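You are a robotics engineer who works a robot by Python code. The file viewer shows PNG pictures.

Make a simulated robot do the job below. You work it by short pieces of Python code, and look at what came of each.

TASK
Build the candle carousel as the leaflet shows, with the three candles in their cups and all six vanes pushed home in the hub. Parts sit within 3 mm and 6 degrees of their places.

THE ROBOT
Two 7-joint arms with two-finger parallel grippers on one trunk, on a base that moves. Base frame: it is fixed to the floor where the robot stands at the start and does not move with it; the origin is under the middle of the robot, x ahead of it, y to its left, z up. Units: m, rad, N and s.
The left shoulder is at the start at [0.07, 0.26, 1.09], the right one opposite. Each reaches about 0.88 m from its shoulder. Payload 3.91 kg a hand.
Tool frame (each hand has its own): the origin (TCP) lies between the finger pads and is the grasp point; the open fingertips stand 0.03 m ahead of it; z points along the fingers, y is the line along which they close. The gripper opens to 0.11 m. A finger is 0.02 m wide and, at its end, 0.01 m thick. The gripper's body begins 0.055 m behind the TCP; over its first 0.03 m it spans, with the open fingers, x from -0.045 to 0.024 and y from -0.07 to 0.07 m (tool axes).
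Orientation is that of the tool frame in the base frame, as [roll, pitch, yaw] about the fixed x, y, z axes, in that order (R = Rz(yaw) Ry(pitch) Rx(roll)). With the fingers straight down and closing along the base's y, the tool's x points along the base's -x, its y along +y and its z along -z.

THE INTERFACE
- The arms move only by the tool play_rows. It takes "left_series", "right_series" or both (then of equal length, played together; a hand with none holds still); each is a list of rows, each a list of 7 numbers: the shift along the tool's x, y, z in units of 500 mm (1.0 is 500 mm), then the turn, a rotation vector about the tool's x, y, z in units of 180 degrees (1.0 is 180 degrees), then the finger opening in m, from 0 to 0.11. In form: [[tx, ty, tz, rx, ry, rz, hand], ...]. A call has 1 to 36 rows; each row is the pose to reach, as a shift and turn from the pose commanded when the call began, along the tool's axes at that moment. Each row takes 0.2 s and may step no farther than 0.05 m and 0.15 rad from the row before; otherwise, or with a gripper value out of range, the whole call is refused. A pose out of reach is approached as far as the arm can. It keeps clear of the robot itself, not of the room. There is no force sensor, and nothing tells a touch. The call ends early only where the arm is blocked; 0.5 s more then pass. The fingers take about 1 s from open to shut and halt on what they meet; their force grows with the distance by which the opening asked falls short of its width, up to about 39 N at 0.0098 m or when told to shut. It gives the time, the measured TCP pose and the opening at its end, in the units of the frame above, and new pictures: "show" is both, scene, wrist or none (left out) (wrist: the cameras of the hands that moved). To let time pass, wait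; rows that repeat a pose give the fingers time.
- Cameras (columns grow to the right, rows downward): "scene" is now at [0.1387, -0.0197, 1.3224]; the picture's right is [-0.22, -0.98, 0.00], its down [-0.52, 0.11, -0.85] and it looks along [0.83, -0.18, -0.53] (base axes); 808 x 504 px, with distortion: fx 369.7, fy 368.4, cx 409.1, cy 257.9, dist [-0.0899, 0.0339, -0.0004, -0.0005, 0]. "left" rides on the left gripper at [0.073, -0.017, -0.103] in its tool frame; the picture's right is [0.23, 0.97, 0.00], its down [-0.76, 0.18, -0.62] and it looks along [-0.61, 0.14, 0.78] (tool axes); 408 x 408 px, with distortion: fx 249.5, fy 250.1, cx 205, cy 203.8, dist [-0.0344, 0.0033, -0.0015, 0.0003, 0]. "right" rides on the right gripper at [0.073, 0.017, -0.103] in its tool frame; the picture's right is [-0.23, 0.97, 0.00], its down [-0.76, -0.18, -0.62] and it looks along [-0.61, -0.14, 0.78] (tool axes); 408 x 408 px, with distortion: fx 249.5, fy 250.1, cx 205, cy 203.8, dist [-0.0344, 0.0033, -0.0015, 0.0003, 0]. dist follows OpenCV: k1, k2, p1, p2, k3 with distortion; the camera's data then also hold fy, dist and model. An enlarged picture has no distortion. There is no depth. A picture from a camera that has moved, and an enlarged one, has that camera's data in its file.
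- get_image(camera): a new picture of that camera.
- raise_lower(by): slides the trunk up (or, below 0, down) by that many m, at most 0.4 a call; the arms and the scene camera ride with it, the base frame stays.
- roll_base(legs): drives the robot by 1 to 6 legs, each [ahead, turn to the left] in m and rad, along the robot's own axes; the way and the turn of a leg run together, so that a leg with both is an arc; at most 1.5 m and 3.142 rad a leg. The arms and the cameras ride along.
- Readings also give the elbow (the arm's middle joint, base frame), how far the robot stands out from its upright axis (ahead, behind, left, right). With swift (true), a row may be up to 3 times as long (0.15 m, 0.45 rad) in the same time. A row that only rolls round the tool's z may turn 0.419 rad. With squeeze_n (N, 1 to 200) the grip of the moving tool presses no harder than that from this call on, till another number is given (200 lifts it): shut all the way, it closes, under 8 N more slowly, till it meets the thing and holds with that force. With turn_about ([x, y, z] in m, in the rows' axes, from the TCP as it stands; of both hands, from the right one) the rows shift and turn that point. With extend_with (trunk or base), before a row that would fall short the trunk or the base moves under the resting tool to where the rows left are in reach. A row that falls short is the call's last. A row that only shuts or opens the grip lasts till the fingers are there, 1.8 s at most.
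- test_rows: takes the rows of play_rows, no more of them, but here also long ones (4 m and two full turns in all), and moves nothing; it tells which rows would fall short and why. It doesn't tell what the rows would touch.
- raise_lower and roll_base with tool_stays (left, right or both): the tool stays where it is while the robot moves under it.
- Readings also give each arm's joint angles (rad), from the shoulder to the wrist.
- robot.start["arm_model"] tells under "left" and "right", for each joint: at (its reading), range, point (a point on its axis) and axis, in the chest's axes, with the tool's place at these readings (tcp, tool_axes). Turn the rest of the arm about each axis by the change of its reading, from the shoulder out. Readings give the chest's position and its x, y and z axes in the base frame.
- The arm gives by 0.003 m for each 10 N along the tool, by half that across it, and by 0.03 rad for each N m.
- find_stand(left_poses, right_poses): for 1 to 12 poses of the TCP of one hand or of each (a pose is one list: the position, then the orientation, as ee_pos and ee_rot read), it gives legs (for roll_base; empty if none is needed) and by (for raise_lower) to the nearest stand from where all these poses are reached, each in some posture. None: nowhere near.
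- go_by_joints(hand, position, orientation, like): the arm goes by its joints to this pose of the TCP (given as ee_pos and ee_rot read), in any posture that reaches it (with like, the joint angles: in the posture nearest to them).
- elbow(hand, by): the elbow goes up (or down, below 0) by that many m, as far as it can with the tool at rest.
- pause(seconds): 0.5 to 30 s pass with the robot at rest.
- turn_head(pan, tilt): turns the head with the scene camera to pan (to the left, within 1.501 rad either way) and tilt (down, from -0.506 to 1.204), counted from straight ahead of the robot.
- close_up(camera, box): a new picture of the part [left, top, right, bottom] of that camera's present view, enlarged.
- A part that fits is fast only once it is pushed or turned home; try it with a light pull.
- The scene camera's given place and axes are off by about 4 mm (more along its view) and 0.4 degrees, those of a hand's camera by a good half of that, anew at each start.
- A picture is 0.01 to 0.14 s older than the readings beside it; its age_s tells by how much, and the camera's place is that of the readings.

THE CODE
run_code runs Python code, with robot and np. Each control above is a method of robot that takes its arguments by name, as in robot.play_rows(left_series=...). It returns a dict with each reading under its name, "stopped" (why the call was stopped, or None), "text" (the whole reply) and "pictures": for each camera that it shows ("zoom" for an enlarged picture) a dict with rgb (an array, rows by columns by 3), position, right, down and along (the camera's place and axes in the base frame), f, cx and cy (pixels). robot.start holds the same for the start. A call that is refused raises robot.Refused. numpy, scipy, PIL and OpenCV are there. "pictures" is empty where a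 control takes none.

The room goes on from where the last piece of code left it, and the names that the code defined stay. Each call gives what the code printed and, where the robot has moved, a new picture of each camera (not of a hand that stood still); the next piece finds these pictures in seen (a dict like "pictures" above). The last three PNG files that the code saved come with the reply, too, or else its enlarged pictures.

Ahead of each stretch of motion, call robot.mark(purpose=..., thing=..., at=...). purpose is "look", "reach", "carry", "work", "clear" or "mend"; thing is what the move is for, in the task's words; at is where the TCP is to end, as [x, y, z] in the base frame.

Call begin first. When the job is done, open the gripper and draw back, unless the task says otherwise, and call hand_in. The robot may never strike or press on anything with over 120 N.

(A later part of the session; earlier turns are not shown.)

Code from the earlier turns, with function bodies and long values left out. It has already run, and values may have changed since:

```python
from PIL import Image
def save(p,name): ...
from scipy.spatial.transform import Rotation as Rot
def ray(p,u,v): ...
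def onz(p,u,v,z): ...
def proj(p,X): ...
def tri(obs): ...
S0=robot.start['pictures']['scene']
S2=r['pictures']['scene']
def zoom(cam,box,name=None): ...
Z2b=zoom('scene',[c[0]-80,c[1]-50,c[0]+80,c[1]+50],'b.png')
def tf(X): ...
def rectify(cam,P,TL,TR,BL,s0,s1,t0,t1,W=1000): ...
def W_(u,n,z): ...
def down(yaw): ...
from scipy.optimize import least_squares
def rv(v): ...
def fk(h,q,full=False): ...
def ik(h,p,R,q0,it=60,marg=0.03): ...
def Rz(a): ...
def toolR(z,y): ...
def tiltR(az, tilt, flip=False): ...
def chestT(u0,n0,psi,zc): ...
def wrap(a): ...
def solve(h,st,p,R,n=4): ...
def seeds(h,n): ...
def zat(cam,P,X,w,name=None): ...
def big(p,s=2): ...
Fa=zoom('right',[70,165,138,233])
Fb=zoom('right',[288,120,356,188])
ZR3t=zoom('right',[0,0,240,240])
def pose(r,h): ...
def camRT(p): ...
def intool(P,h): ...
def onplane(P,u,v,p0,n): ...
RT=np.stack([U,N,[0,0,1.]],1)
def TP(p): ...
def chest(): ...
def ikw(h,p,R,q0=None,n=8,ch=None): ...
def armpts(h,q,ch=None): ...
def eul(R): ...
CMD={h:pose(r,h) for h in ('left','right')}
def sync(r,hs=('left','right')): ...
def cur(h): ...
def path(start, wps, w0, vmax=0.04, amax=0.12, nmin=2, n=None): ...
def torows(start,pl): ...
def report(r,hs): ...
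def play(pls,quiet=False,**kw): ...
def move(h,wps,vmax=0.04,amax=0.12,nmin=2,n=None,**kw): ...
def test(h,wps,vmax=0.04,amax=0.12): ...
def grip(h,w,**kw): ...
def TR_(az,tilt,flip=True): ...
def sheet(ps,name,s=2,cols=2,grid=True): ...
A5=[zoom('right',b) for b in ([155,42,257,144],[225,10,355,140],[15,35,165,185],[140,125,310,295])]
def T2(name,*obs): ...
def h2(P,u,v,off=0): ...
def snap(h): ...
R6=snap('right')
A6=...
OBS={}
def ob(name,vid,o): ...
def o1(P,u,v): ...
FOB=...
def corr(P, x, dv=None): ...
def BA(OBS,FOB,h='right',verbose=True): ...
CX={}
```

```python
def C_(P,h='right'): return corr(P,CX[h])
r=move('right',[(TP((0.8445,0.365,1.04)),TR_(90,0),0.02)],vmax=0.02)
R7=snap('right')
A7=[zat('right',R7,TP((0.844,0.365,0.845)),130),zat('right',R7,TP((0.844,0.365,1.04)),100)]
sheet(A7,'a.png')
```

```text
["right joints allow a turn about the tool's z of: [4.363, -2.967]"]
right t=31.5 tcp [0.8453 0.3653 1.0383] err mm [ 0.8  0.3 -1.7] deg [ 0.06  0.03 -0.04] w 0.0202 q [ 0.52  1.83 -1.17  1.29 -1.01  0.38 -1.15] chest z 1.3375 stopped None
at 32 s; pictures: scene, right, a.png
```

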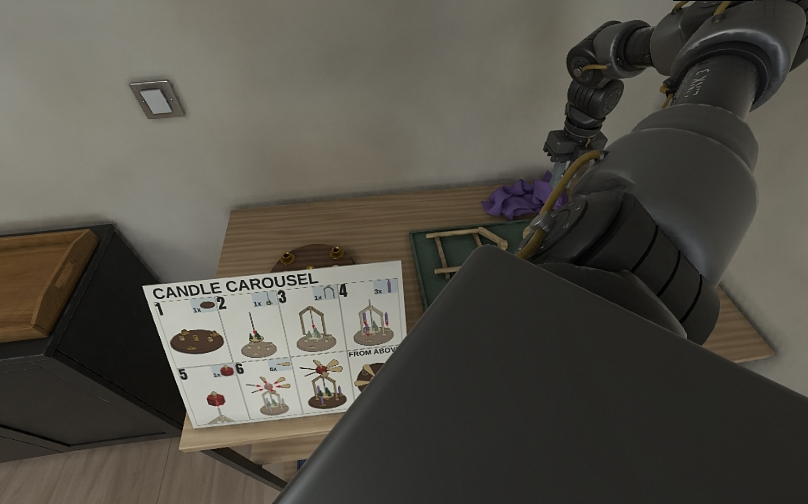

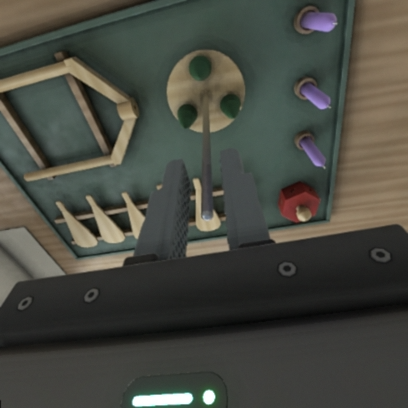

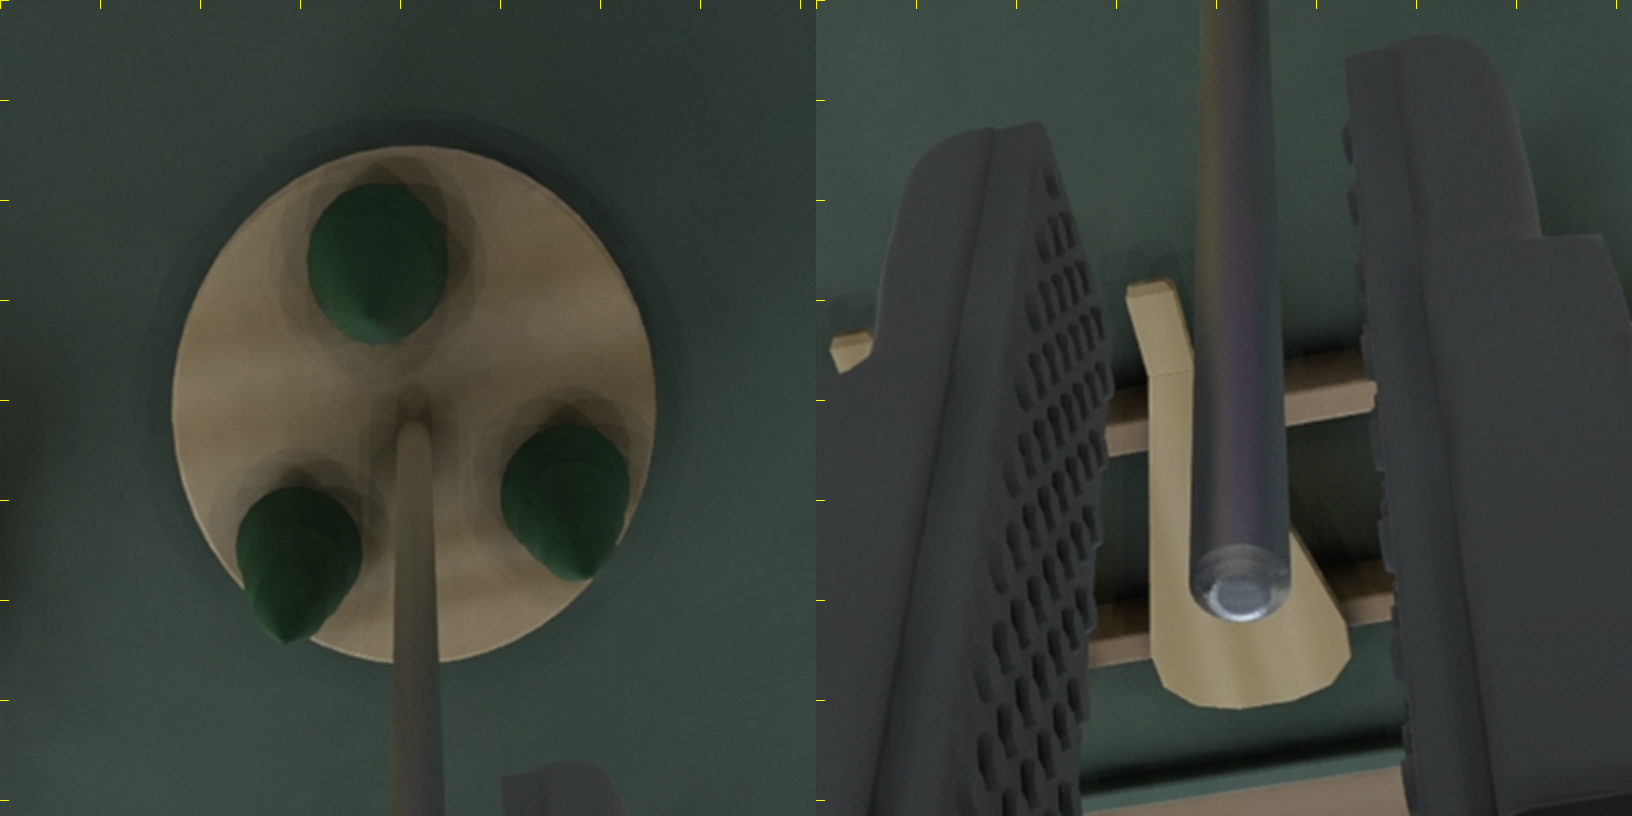

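```python
ob('top',7,h2(A7[1],1238,596,816));ob('disc',7,h2(A7[0],414,437));ob('tree1',7,h2(A7[0],375,320));ob('tree2',7,h2(A7[0],287,640));ob('v2',7,h2(A7[1],1149,285,816))
FOB+=[(*h2(A7[1],1043,120,816),1,-1,0.02),(*h2(A7[1],1116,385,816),-1,-1,0.02),(*h2(A7[1],1345,57,816),1,1,0.02)]
CX['right'],PT,FG=BA(OBS,FOB)
p,R=cur('right');print(R.T@(PT['top']-p))
for P,a,b in [(A5[0],(181,310),(633,310)),(A6[0],(162,375),(691,375)),(A7[0],(172,405),(656,405))]:
    print([np.round(np.linalg.norm(onz(*h2(C_(P),*a),z)-onz(*h2(C_(P),*b),z)),4) for z in (0.83,0.84,0.85,0.86)], tf(onz(*h2(C_(A7[0]),414,437),0.845)))
```

```text
cam mm [-1.2187 -2.2952 -1.1678] +- [0.5155 1.3564 1.6585] deg [ 0.0597  0.1894 -0.1122] +- [0.1142 0.1753 0.098 ] finger [0.0265 0.0098 0.0009] cost 42.10039464288437 145
top [0.8448 0.3672 1.0577] [0.8 0.7 2.5]
disc [0.8457 0.3696 0.8707] [ 2.1  1.9 11.6]
tree1 [0.8461 0.397  0.9157] [ 1.5  1.1 10.4]
tree2 [0.8199 0.3504 0.8975] [2.2 1.3 7.2]
acB [0.7003 0.4337 0.835 ] [1.  0.7 4.1]
acB2 [0.7091 0.4332 0.8305] [2.5 1.6 7.9]
acF [0.7026 0.303  0.8418] [1.3 0.8 3.8]
footB [0.5572 0.4291 0.83  ] [1.6 1.1 4.2]
footF [0.5552 0.3096 0.83  ] [1.8 0.8 3.9]
v6 [0.5714 0.2535 0.8246] [1.8 0.9 3.9]
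v5 [0.6265 0.2534 0.8246] [1.6 0.9 3.9]
v4 [0.6864 0.2464 0.8257] [ 7.5  1.9 11.6]
v2 [0.8023 0.2464 0.827 ] [3.4 2.6 7.4]
v1 [0.8618 0.2455 0.8247] [ 4.6  6.4 15.3]
w1 [0.9623 0.2701 0.896 ] [0.9 3.8 6.3]
w2 [0.9632 0.3397 0.896 ] [0.9 2.6 6. ]
w3 [0.9646 0.4086 0.8945] [1.2 1.4 5. ]
ring [0.7541 0.3653 0.8252] [ 6.   0.7 18. ]
[ 0.002  -0.0005 -0.0194]
[np.float64(0.091), np.float64(0.0889), np.float64(0.0867), np.float64(0.0846)] [0.8444 0.3637 0.845 ]
[np.float64(0.092), np.float64(0.0893), np.float64(0.0867), np.float64(0.084)] [0.8444 0.3637 0.845 ]
[np.float64(0.0922), np.float64(0.0893), np.float64(0.0863), np.float64(0.0834)] [0.8444 0.3637 0.845 ]
at 32 s; pictures: none, as the robot has not moved
```

```python
r=grip('right',0.0)
robot.mark(purpose='carry',thing='spindle with the trees',at=list(TP((0.25,0.35,1.05))))
R0=TR_(90,0)
wps=[(TP((0.8445,0.365,1.085)),R0),(TP((0.80,0.365,1.135)),R0),(TP((0.45,0.355,1.135)),R0),(TP((0.335,0.35,1.125)),R0)]
test('right',wps)
```

```text
["right joints allow a turn about the tool's z of: [4.363, -2.967]"]
right t=32.3 tcp [0.8454 0.3655 1.0382] err mm [ 0.9  0.5 -1.8] deg [ 0.06 -0.03 -0.04] w 0.0048 q [ 0.52  1.83 -1.16  1.29 -1.01  0.38 -1.15] chest z 1.3375 stopped None
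every row is in reach
at 32 s; pictures: scene, right
```

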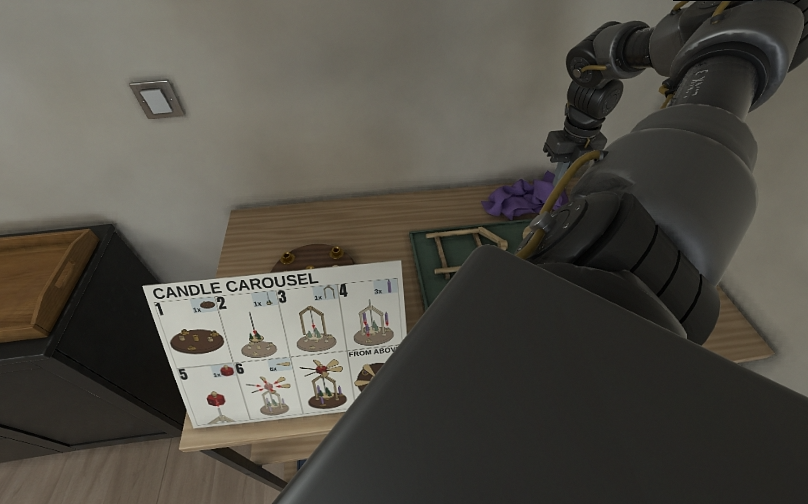

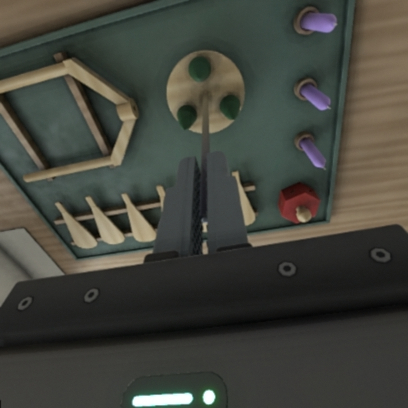

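```python
r=move('right',wps,vmax=0.035)
R8=snap('right');S8=snap('scene')
A8=[zat('right',R8,TP((0.25,0.35,0.84)),150),zat('right',R8,TP((0.335,0.35,0.93)),130)]
sheet(A8,'a.png')
B8=zat('scene',S8,TP((0.30,0.35,0.92)),200,'b.png')
```

```text
["right joints allow a turn about the tool's z of: [2.967, -3.142]"]
right t=36.6 tcp [0.3344 0.35   1.124 ] err mm [-0.6  0.  -1. ] deg [ 0.06 -0.03 -0.04] w 0.0001 q [-0.94  2.45  0.52  1.62 -0.94  0.44  0.04] chest z 1.3391 stopped None
at 37 s; pictures: scene, right, a.png, b.png
```

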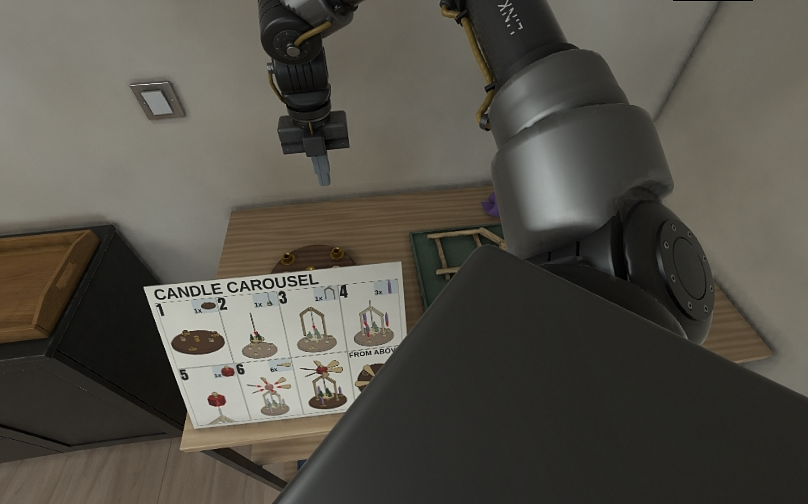

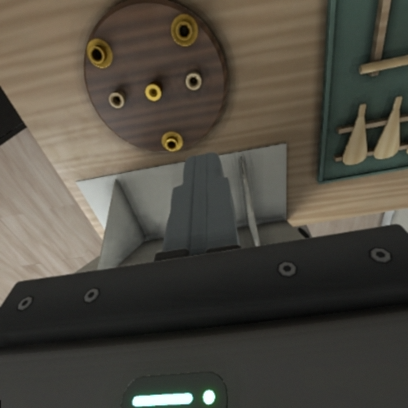

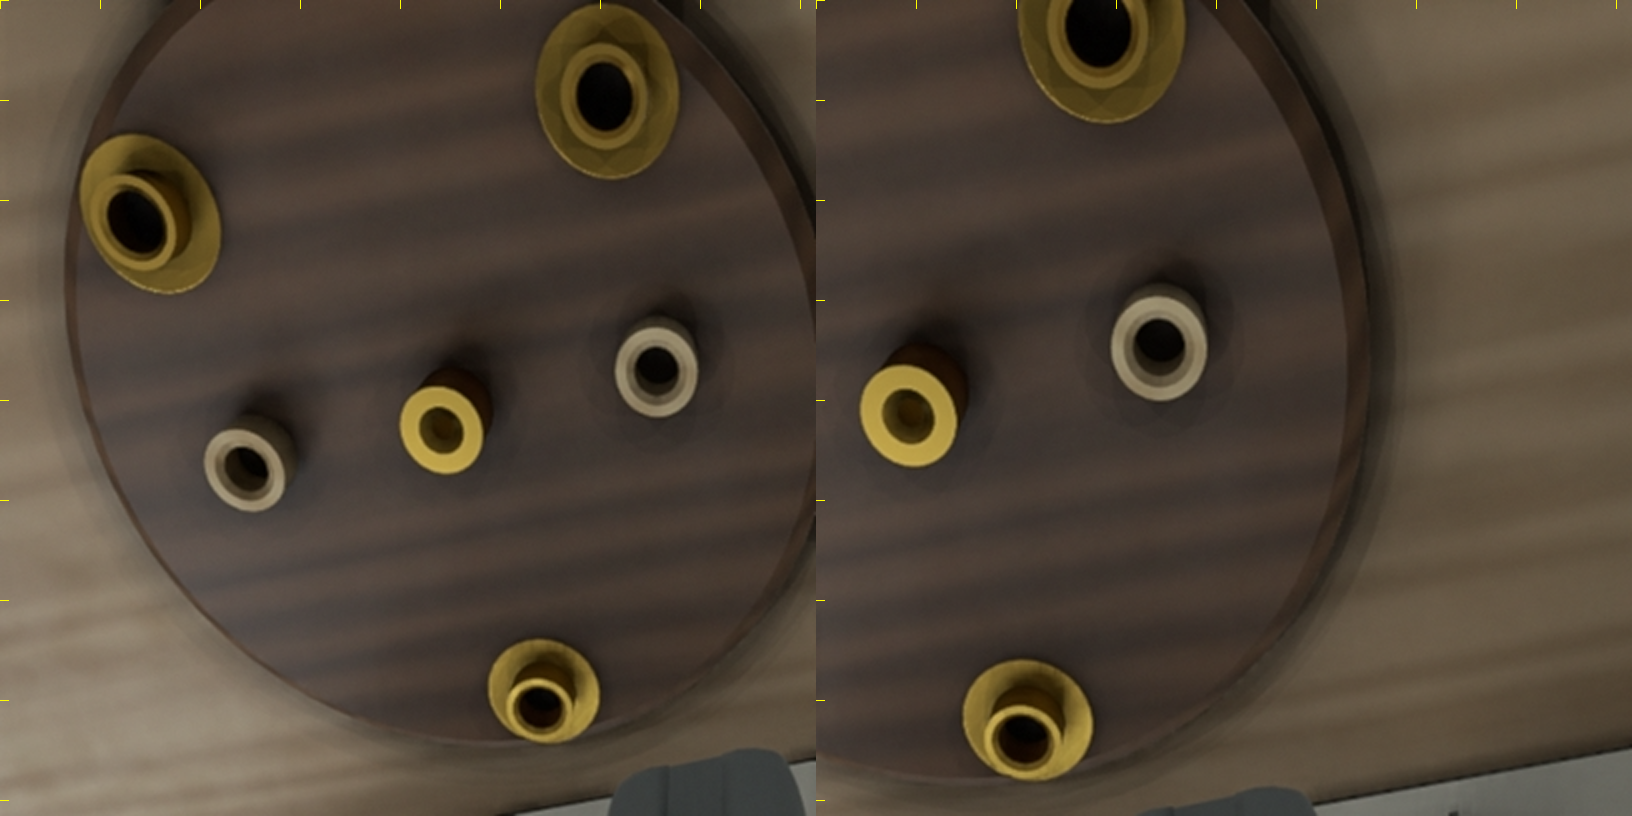

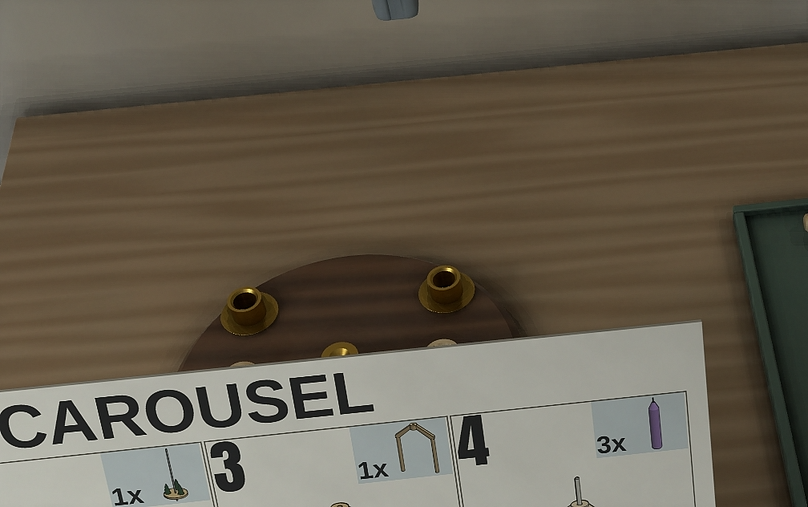

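```python
print(r['text'])
B8b=zoom('scene',[390,170,570,300],'a.png')
A8b=zoom('right',[250,0,408,200]);Image.fromarray(big(A8b)).save('b.png')
A8c=zat('right',R8,cur('right')[0]+np.array([0,0,-0.01]),100);Image.fromarray(big(A8c)).save('c.png')
```

```text
time: 36.6
left_ee_pos: [0.313, -0.1838, 1.3337]
left_ee_rot: [3.14, 0.0, -1.407]
left_width: 0.1102
left_joint angles: [2.398, 0.503, -2.108, 1.628, -1.468, 0.695, 2.534]
left_elbow: [0.2086, -0.4099, 1.5826]
right_ee_pos: [1.0133, -0.0436, 1.124]
right_ee_rot: [3.141, -0.001, 0.939]
right_width: 0.0001
right_joint angles: [-0.939, 2.45, 0.525, 1.623, -0.944, 0.44, 0.044]
right_elbow: [1.1058, -0.247, 1.496]
right joints allow a turn about the tool's z of: [2.967, -3.142]
trunk travel left (down, up): [-0.848, 0.092]
robot x, y, heading: [0.6765, -0.6521, 1.731]
stands out: [0.605, 0.284, 0.5, 0.572]
chest position: [0.6737, -0.652, 1.3391]
chest axes: [[-0.163, 0.9866, 0.0], [-0.9866, -0.163, 0.0003], [0.0003, 0.0001, 1.0]]
head pan, tilt: [-0.949, 0.878]
at 37 s; pictures: a.png, b.png, c.png
```

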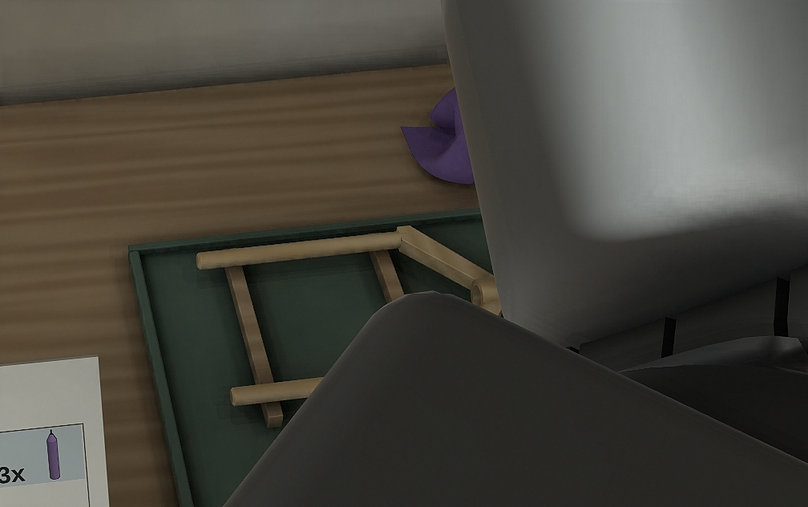

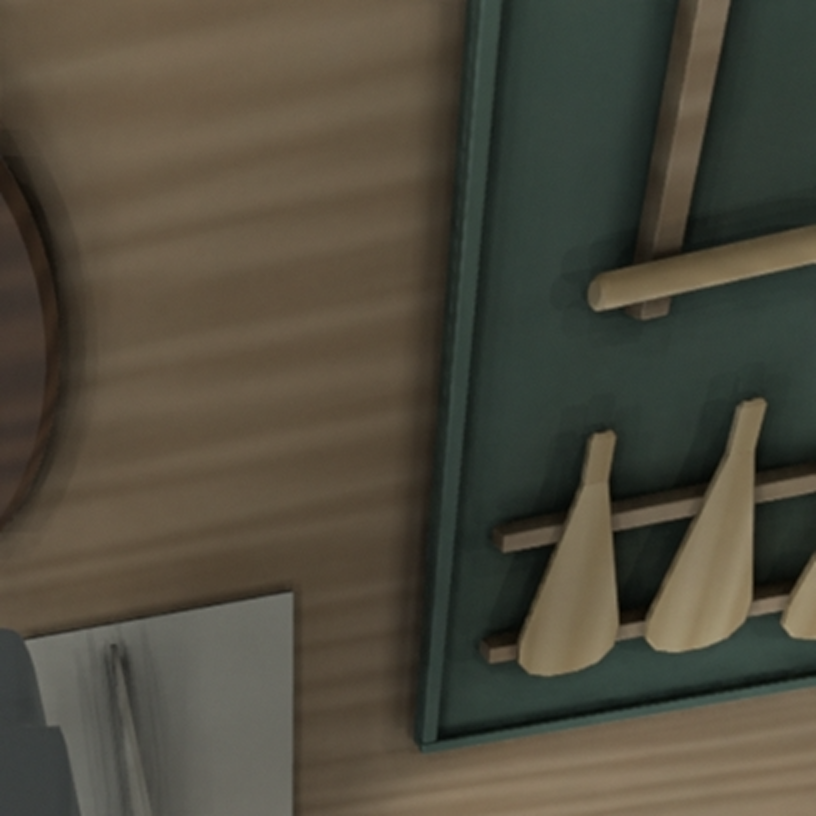

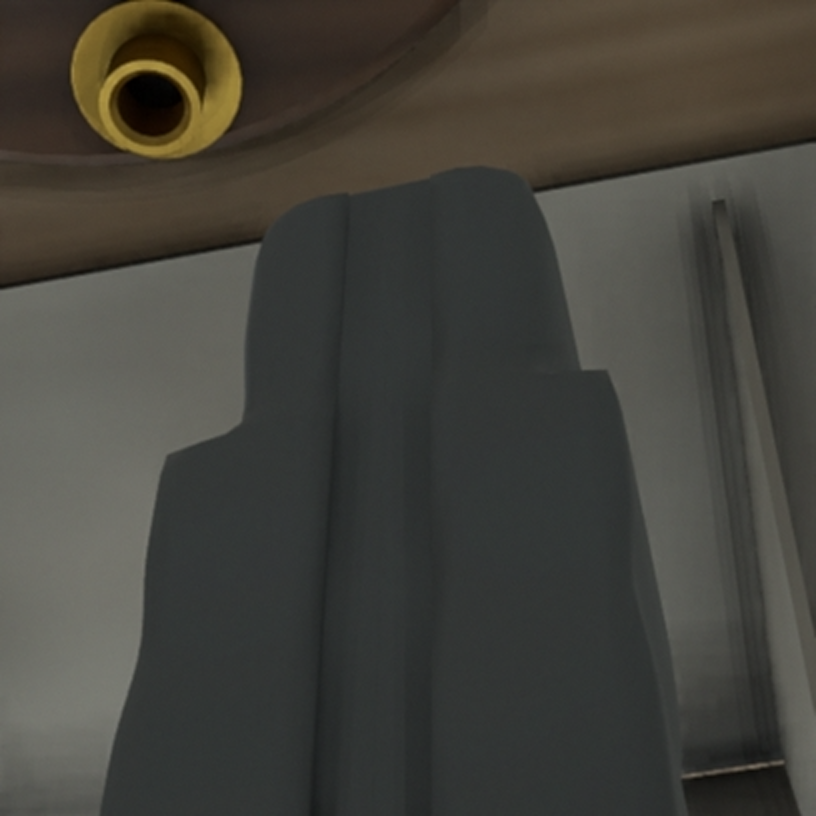

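```python
robot.mark(purpose='mend',thing='spindle with the trees',at=list(TP((0.8445,0.365,1.04))))
r=move('right',[(TP((0.8445,0.365,1.13)),R0,0.04)],vmax=0.04)
R9=snap('right')
A9=[zat('right',R9,TP((0.844,0.365,0.90)),160),zat('right',R9,TP((0.66,0.37,0.83)),170)]
sheet(A9,'a.png')
```

```text
["right joints allow a turn about the tool's z of: [4.189, -3.142]"]
right t=40.6 tcp [0.8438 0.3655 1.1311] err mm [-0.7  0.5  1.1] deg [-0.11 -0.03 -0.04] w 0.0401 q [ 0.26  2.02 -0.96  1.35 -0.99  0.56 -1.1 ] chest z 1.3376 stopped None
at 41 s; pictures: scene, right, a.png
```

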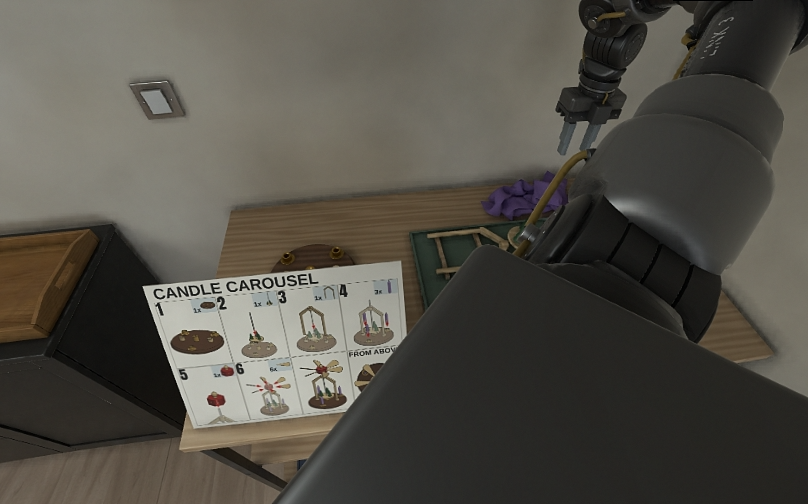

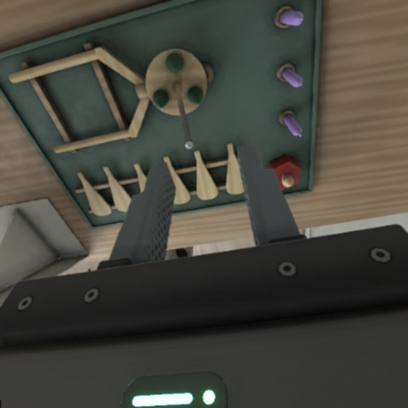

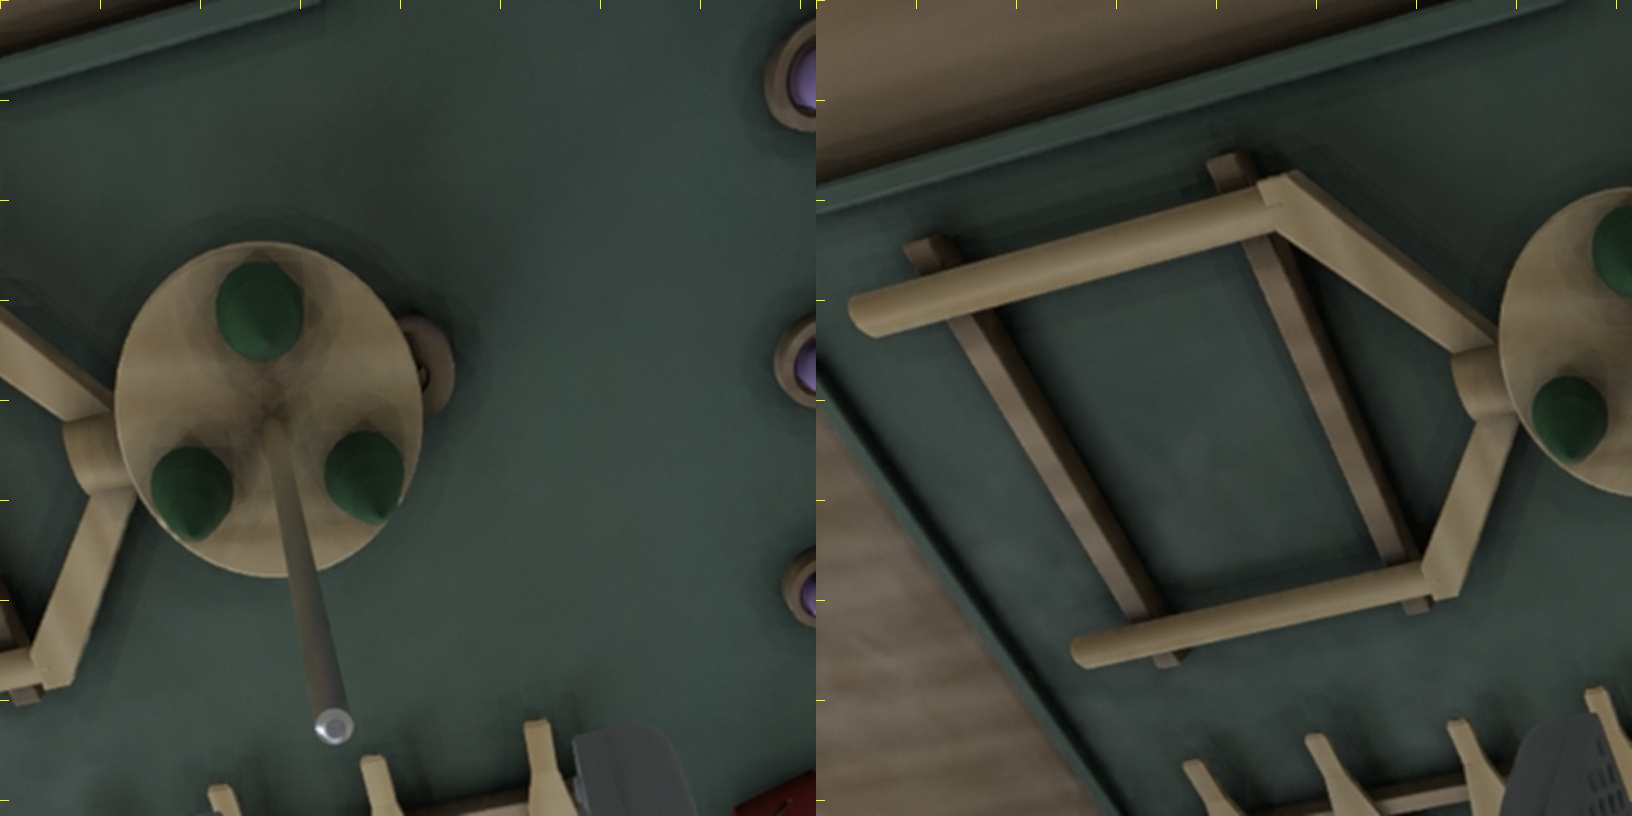

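```python
P=C_(A9[0])
for z in (0.835,0.84,0.845,0.85):
    a=onz(*h2(P,114,405),z);b=onz(*h2(P,423,415),z);c=onz(*h2(P,265,241),z);d=onz(*h2(P,277,577),z)
    D=onz(*h2(P,273,430),z);o,dd=ray(*h2(P,334,728))
    ts=np.linspace(0.1,0.3,2001);L=np.linalg.norm(o+ts[:,None]*dd-D,axis=1);T_=o+ts[np.argmin(abs(L-0.208))]*dd
    print(z,np.linalg.norm(a-b),np.linalg.norm(c-d),tf(D),tf(T_))
P=C_(A9[1]);print(tf(onz(*h2(P,1258,181,816),0.835)),tf(PT['acB']),tf(onz(*h2(P,1078,652,816),0.83)),tf(PT['footF']))
print(tf(onz(*h2(C_(A9[0]),412,370),0.83)))
S9=snap('scene');B9=zoom('scene',[460,190,594,274],'a.png')
# rows that were played
for p,R_,w in path((TP((0.8445,0.365,1.04)),R0),wps,0.0,0.035)[:7]: print(tf(p),w)
```

```text
0.835 0.09072083554544291 0.09139580187830107 [0.8007 0.3595 0.835 ] [0.8288 0.3557 1.041 ]
0.84 0.08957848088926933 0.09024494806172552 [0.8014 0.3606 0.84  ] [0.8297 0.3579 1.0461]
0.845 0.08843612623309566 0.08909409424514997 [0.8022 0.3616 0.845 ] [0.8306 0.3601 1.0511]
0.85 0.08729377157692207 0.08794324042857458 [0.803  0.3626 0.85  ] [0.8314 0.3624 1.056 ]
[0.7038 0.4324 0.835 ] [0.7003 0.4337 0.835 ] [0.5586 0.308  0.83  ] [0.5552 0.3096 0.83  ]
[0.8443 0.365  0.83  ]
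[0.8445 0.365  1.0526] 0.0
[0.8445 0.365  1.0804] 0.0
[0.8328 0.365  1.1121] 0.0
[0.8046 0.365  1.1344] 0.0
[0.778  0.3647 1.135 ] 0.0
[0.7491 0.3643 1.135 ] 0.0
[0.718  0.3636 1.135 ] 0.0
at 41 s; pictures: a.png
```

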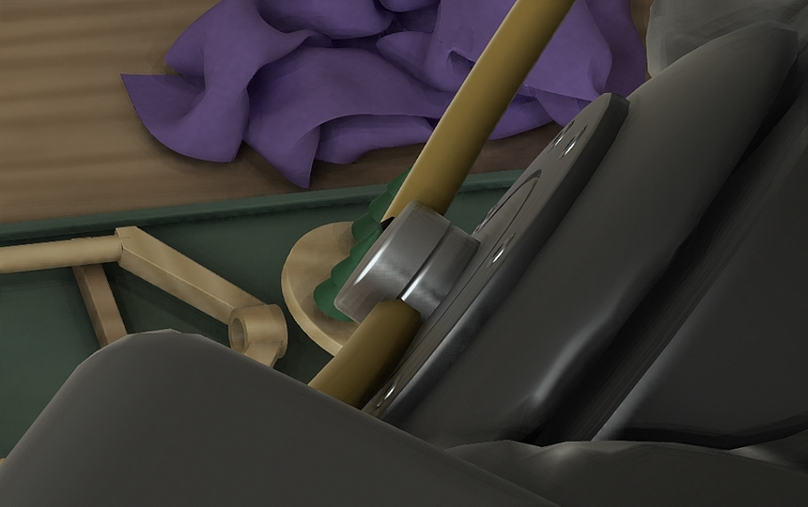

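```python
D=np.array([0.803,0.3626,0.85]);T_=np.array([0.8314,0.3624,1.056]);dv=(T_-D)/np.linalg.norm(T_-D)
Rg=RT@toolR(-dv,[1,0,0]);print(RT.T@Rg, RT.T@R0)
g=T_-dv*0.028
r=move('right',[(TP(T_+dv*0.035),Rg,0.035),(TP(g),Rg,0.024)],vmax=0.02)
R10=snap('right')
A10=[zat('right',R10,TP(D),130),zat('right',R10,TP(g+dv*0.005),120)]
sheet(A10,'a.png')
```

```text
[[ 0.      0.9906 -0.1366]
 [ 1.      0.0001  0.001 ]
 [ 0.001  -0.1366 -0.9906]] [[ 0.  1.  0.]
 [ 1.  0.  0.]
 [ 0.  0. -1.]]
["right joints allow a turn about the tool's z of: [4.363, -2.967]"]
right t=42.7 tcp [0.8275 0.3622 1.0291] err mm [-0.1 -0.2  0.8] deg [-0.11 -0.2   0.02] w 0.0243 q [ 0.43  1.85 -1.21  1.31 -0.8   0.55 -1.06] chest z 1.3376 stopped None
at 43 s; pictures: scene, right, a.png
```

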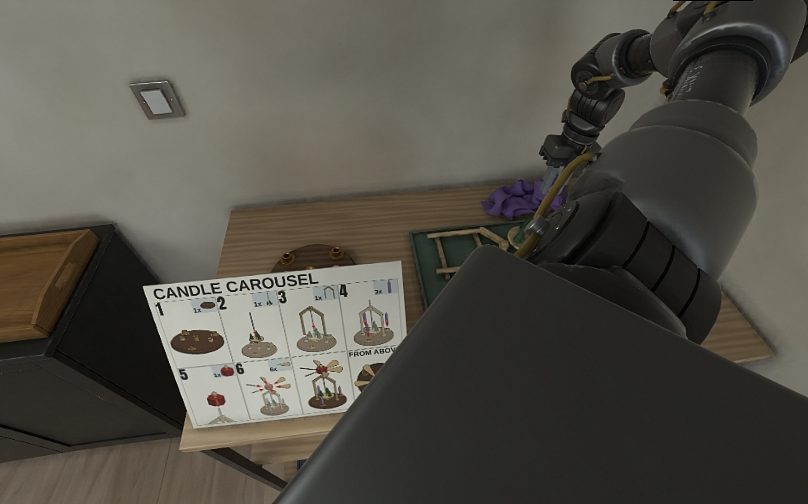

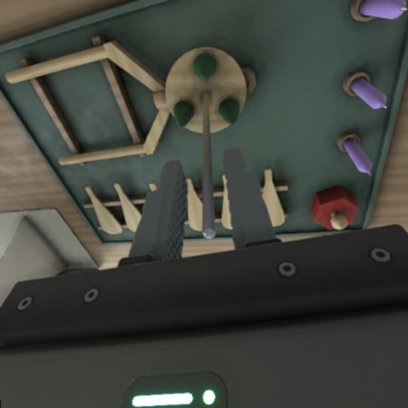

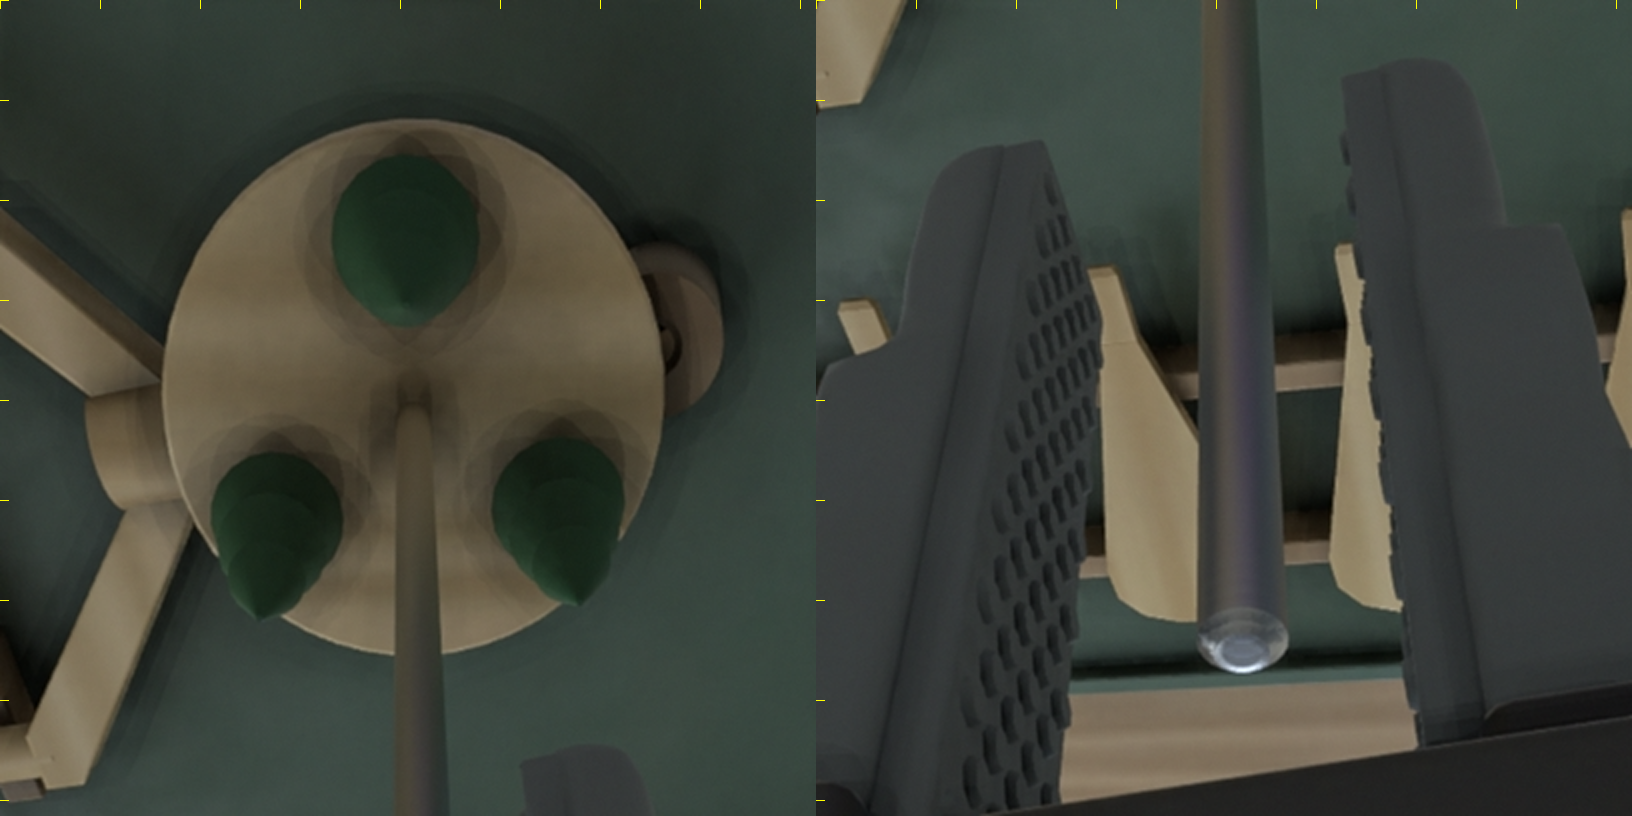

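```python
p,R=cur('right')
X,e=tri([h2(C_(A9[0]),334,728),h2(C_(A10[1]),1243,653,816)]);print(tf(X),e,R.T@(X-p))
X,e=tri([h2(C_(A9[0]),273,430),h2(C_(A10[0]),414,420)]);print(tf(X),e,R.T@(X-p))
r=play({'right':[(*CMD['right'],0.0)]*4})
BOXD=[140,25,270,155];BOXT=[150,140,270,260]
Q0=[zoom('right',BOXD),zoom('right',BOXT)]
r=move('right',[(CMD['right'][0]+np.array([0,0,0.012]),Rg)],n=4)
Q1=[zoom('right',BOXD),zoom('right',BOXT)]
sheet(Q0+Q1,'a.png')
```

```text
[0.831 0.361 1.053] [0.0001, 0.0001] [-0.0012  0.0003 -0.0242]
[0.7983 0.3564 0.8199] [0.0, 0.0] [-0.0055 -0.0011  0.2112]
["right joints allow a turn about the tool's z of: [4.363, -2.967]"]
right t=44.1 tcp [0.8276 0.3624 1.0287] err mm [ 0.  -0.   0.4] deg [-0.11 -0.2   0.02] w 0.0056 q [ 0.43  1.85 -1.21  1.31 -0.8   0.55 -1.06] chest z 1.3376 stopped None
["right joints allow a turn about the tool's z of: [4.363, -2.967]"]
right t=45.2 tcp [0.8275 0.3633 1.0392] err mm [-0.1  0.9 -1.1] deg [-0.11 -0.2   0.02] w 0.0056 q [ 0.42  1.87 -1.18  1.31 -0.82  0.56 -1.07] chest z 1.3376 stopped None
at 45 s; pictures: scene, right, a.png
```

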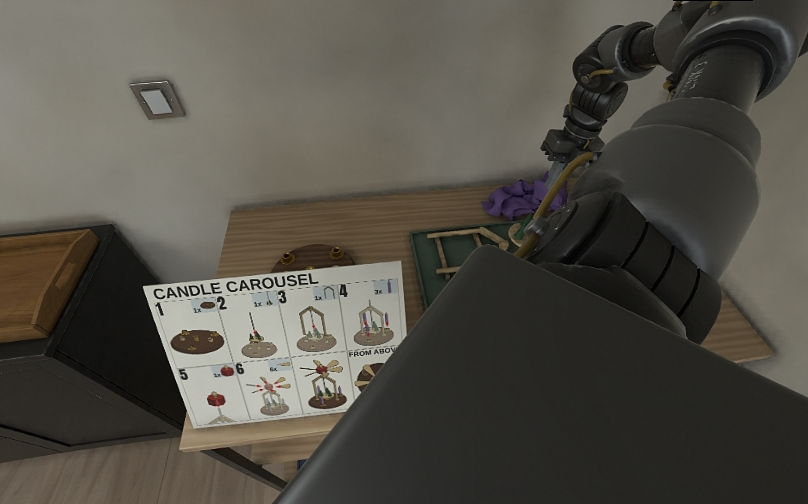

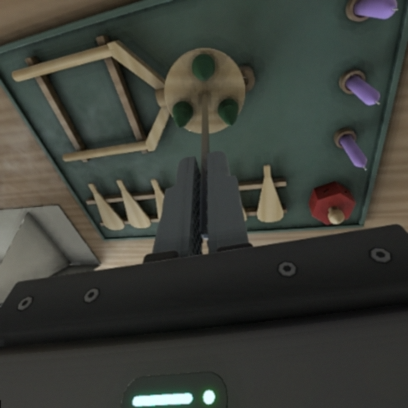

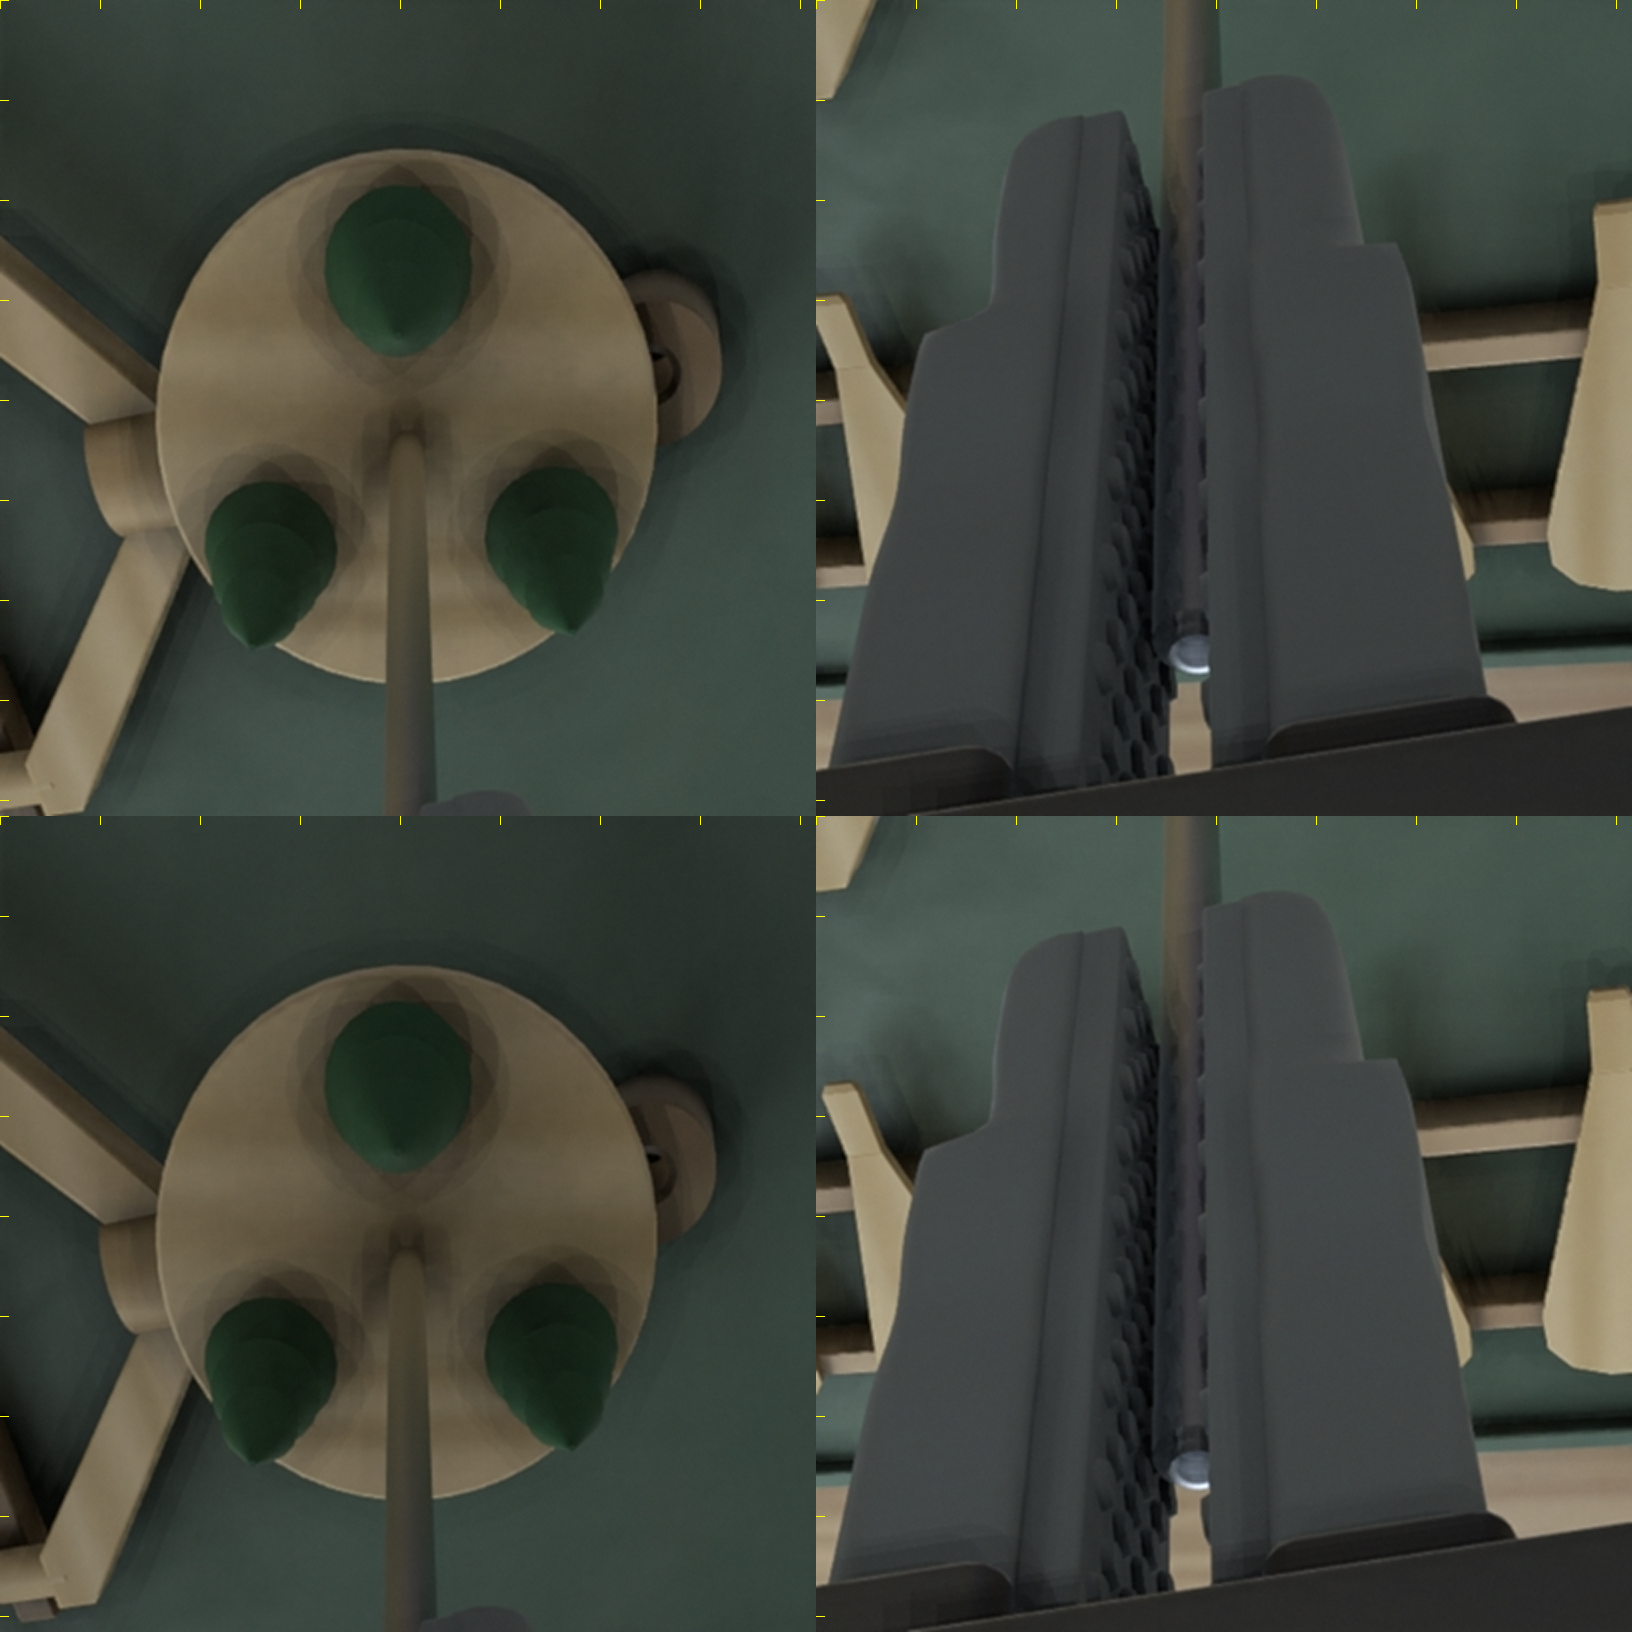

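```python
robot.mark(purpose='carry',thing='spindle with the trees',at=list(TP((0.25,0.35,1.04))))
r=move('right',[(TP((0.826,0.3625,1.065)),Rg),(TP((0.80,0.3625,1.105)),R0)],vmax=0.012,amax=0.05)
Q2=[zoom('right',BOXD),zoom('right',BOXT)]
sheet(Q2,'a.png')
```

```text
["right joints allow a turn about the tool's z of: [4.189, -2.967]"]
right t=47.3 tcp [0.7992 0.3627 1.1044] err mm [-0.8  0.2 -0.6] deg [ 0.11 -0.03  0.08] w 0.0056 q [ 0.29  1.97 -0.91  1.48 -1.01  0.44 -0.98] chest z 1.3376 stopped None
at 47 s; pictures: scene, right, a.png
```

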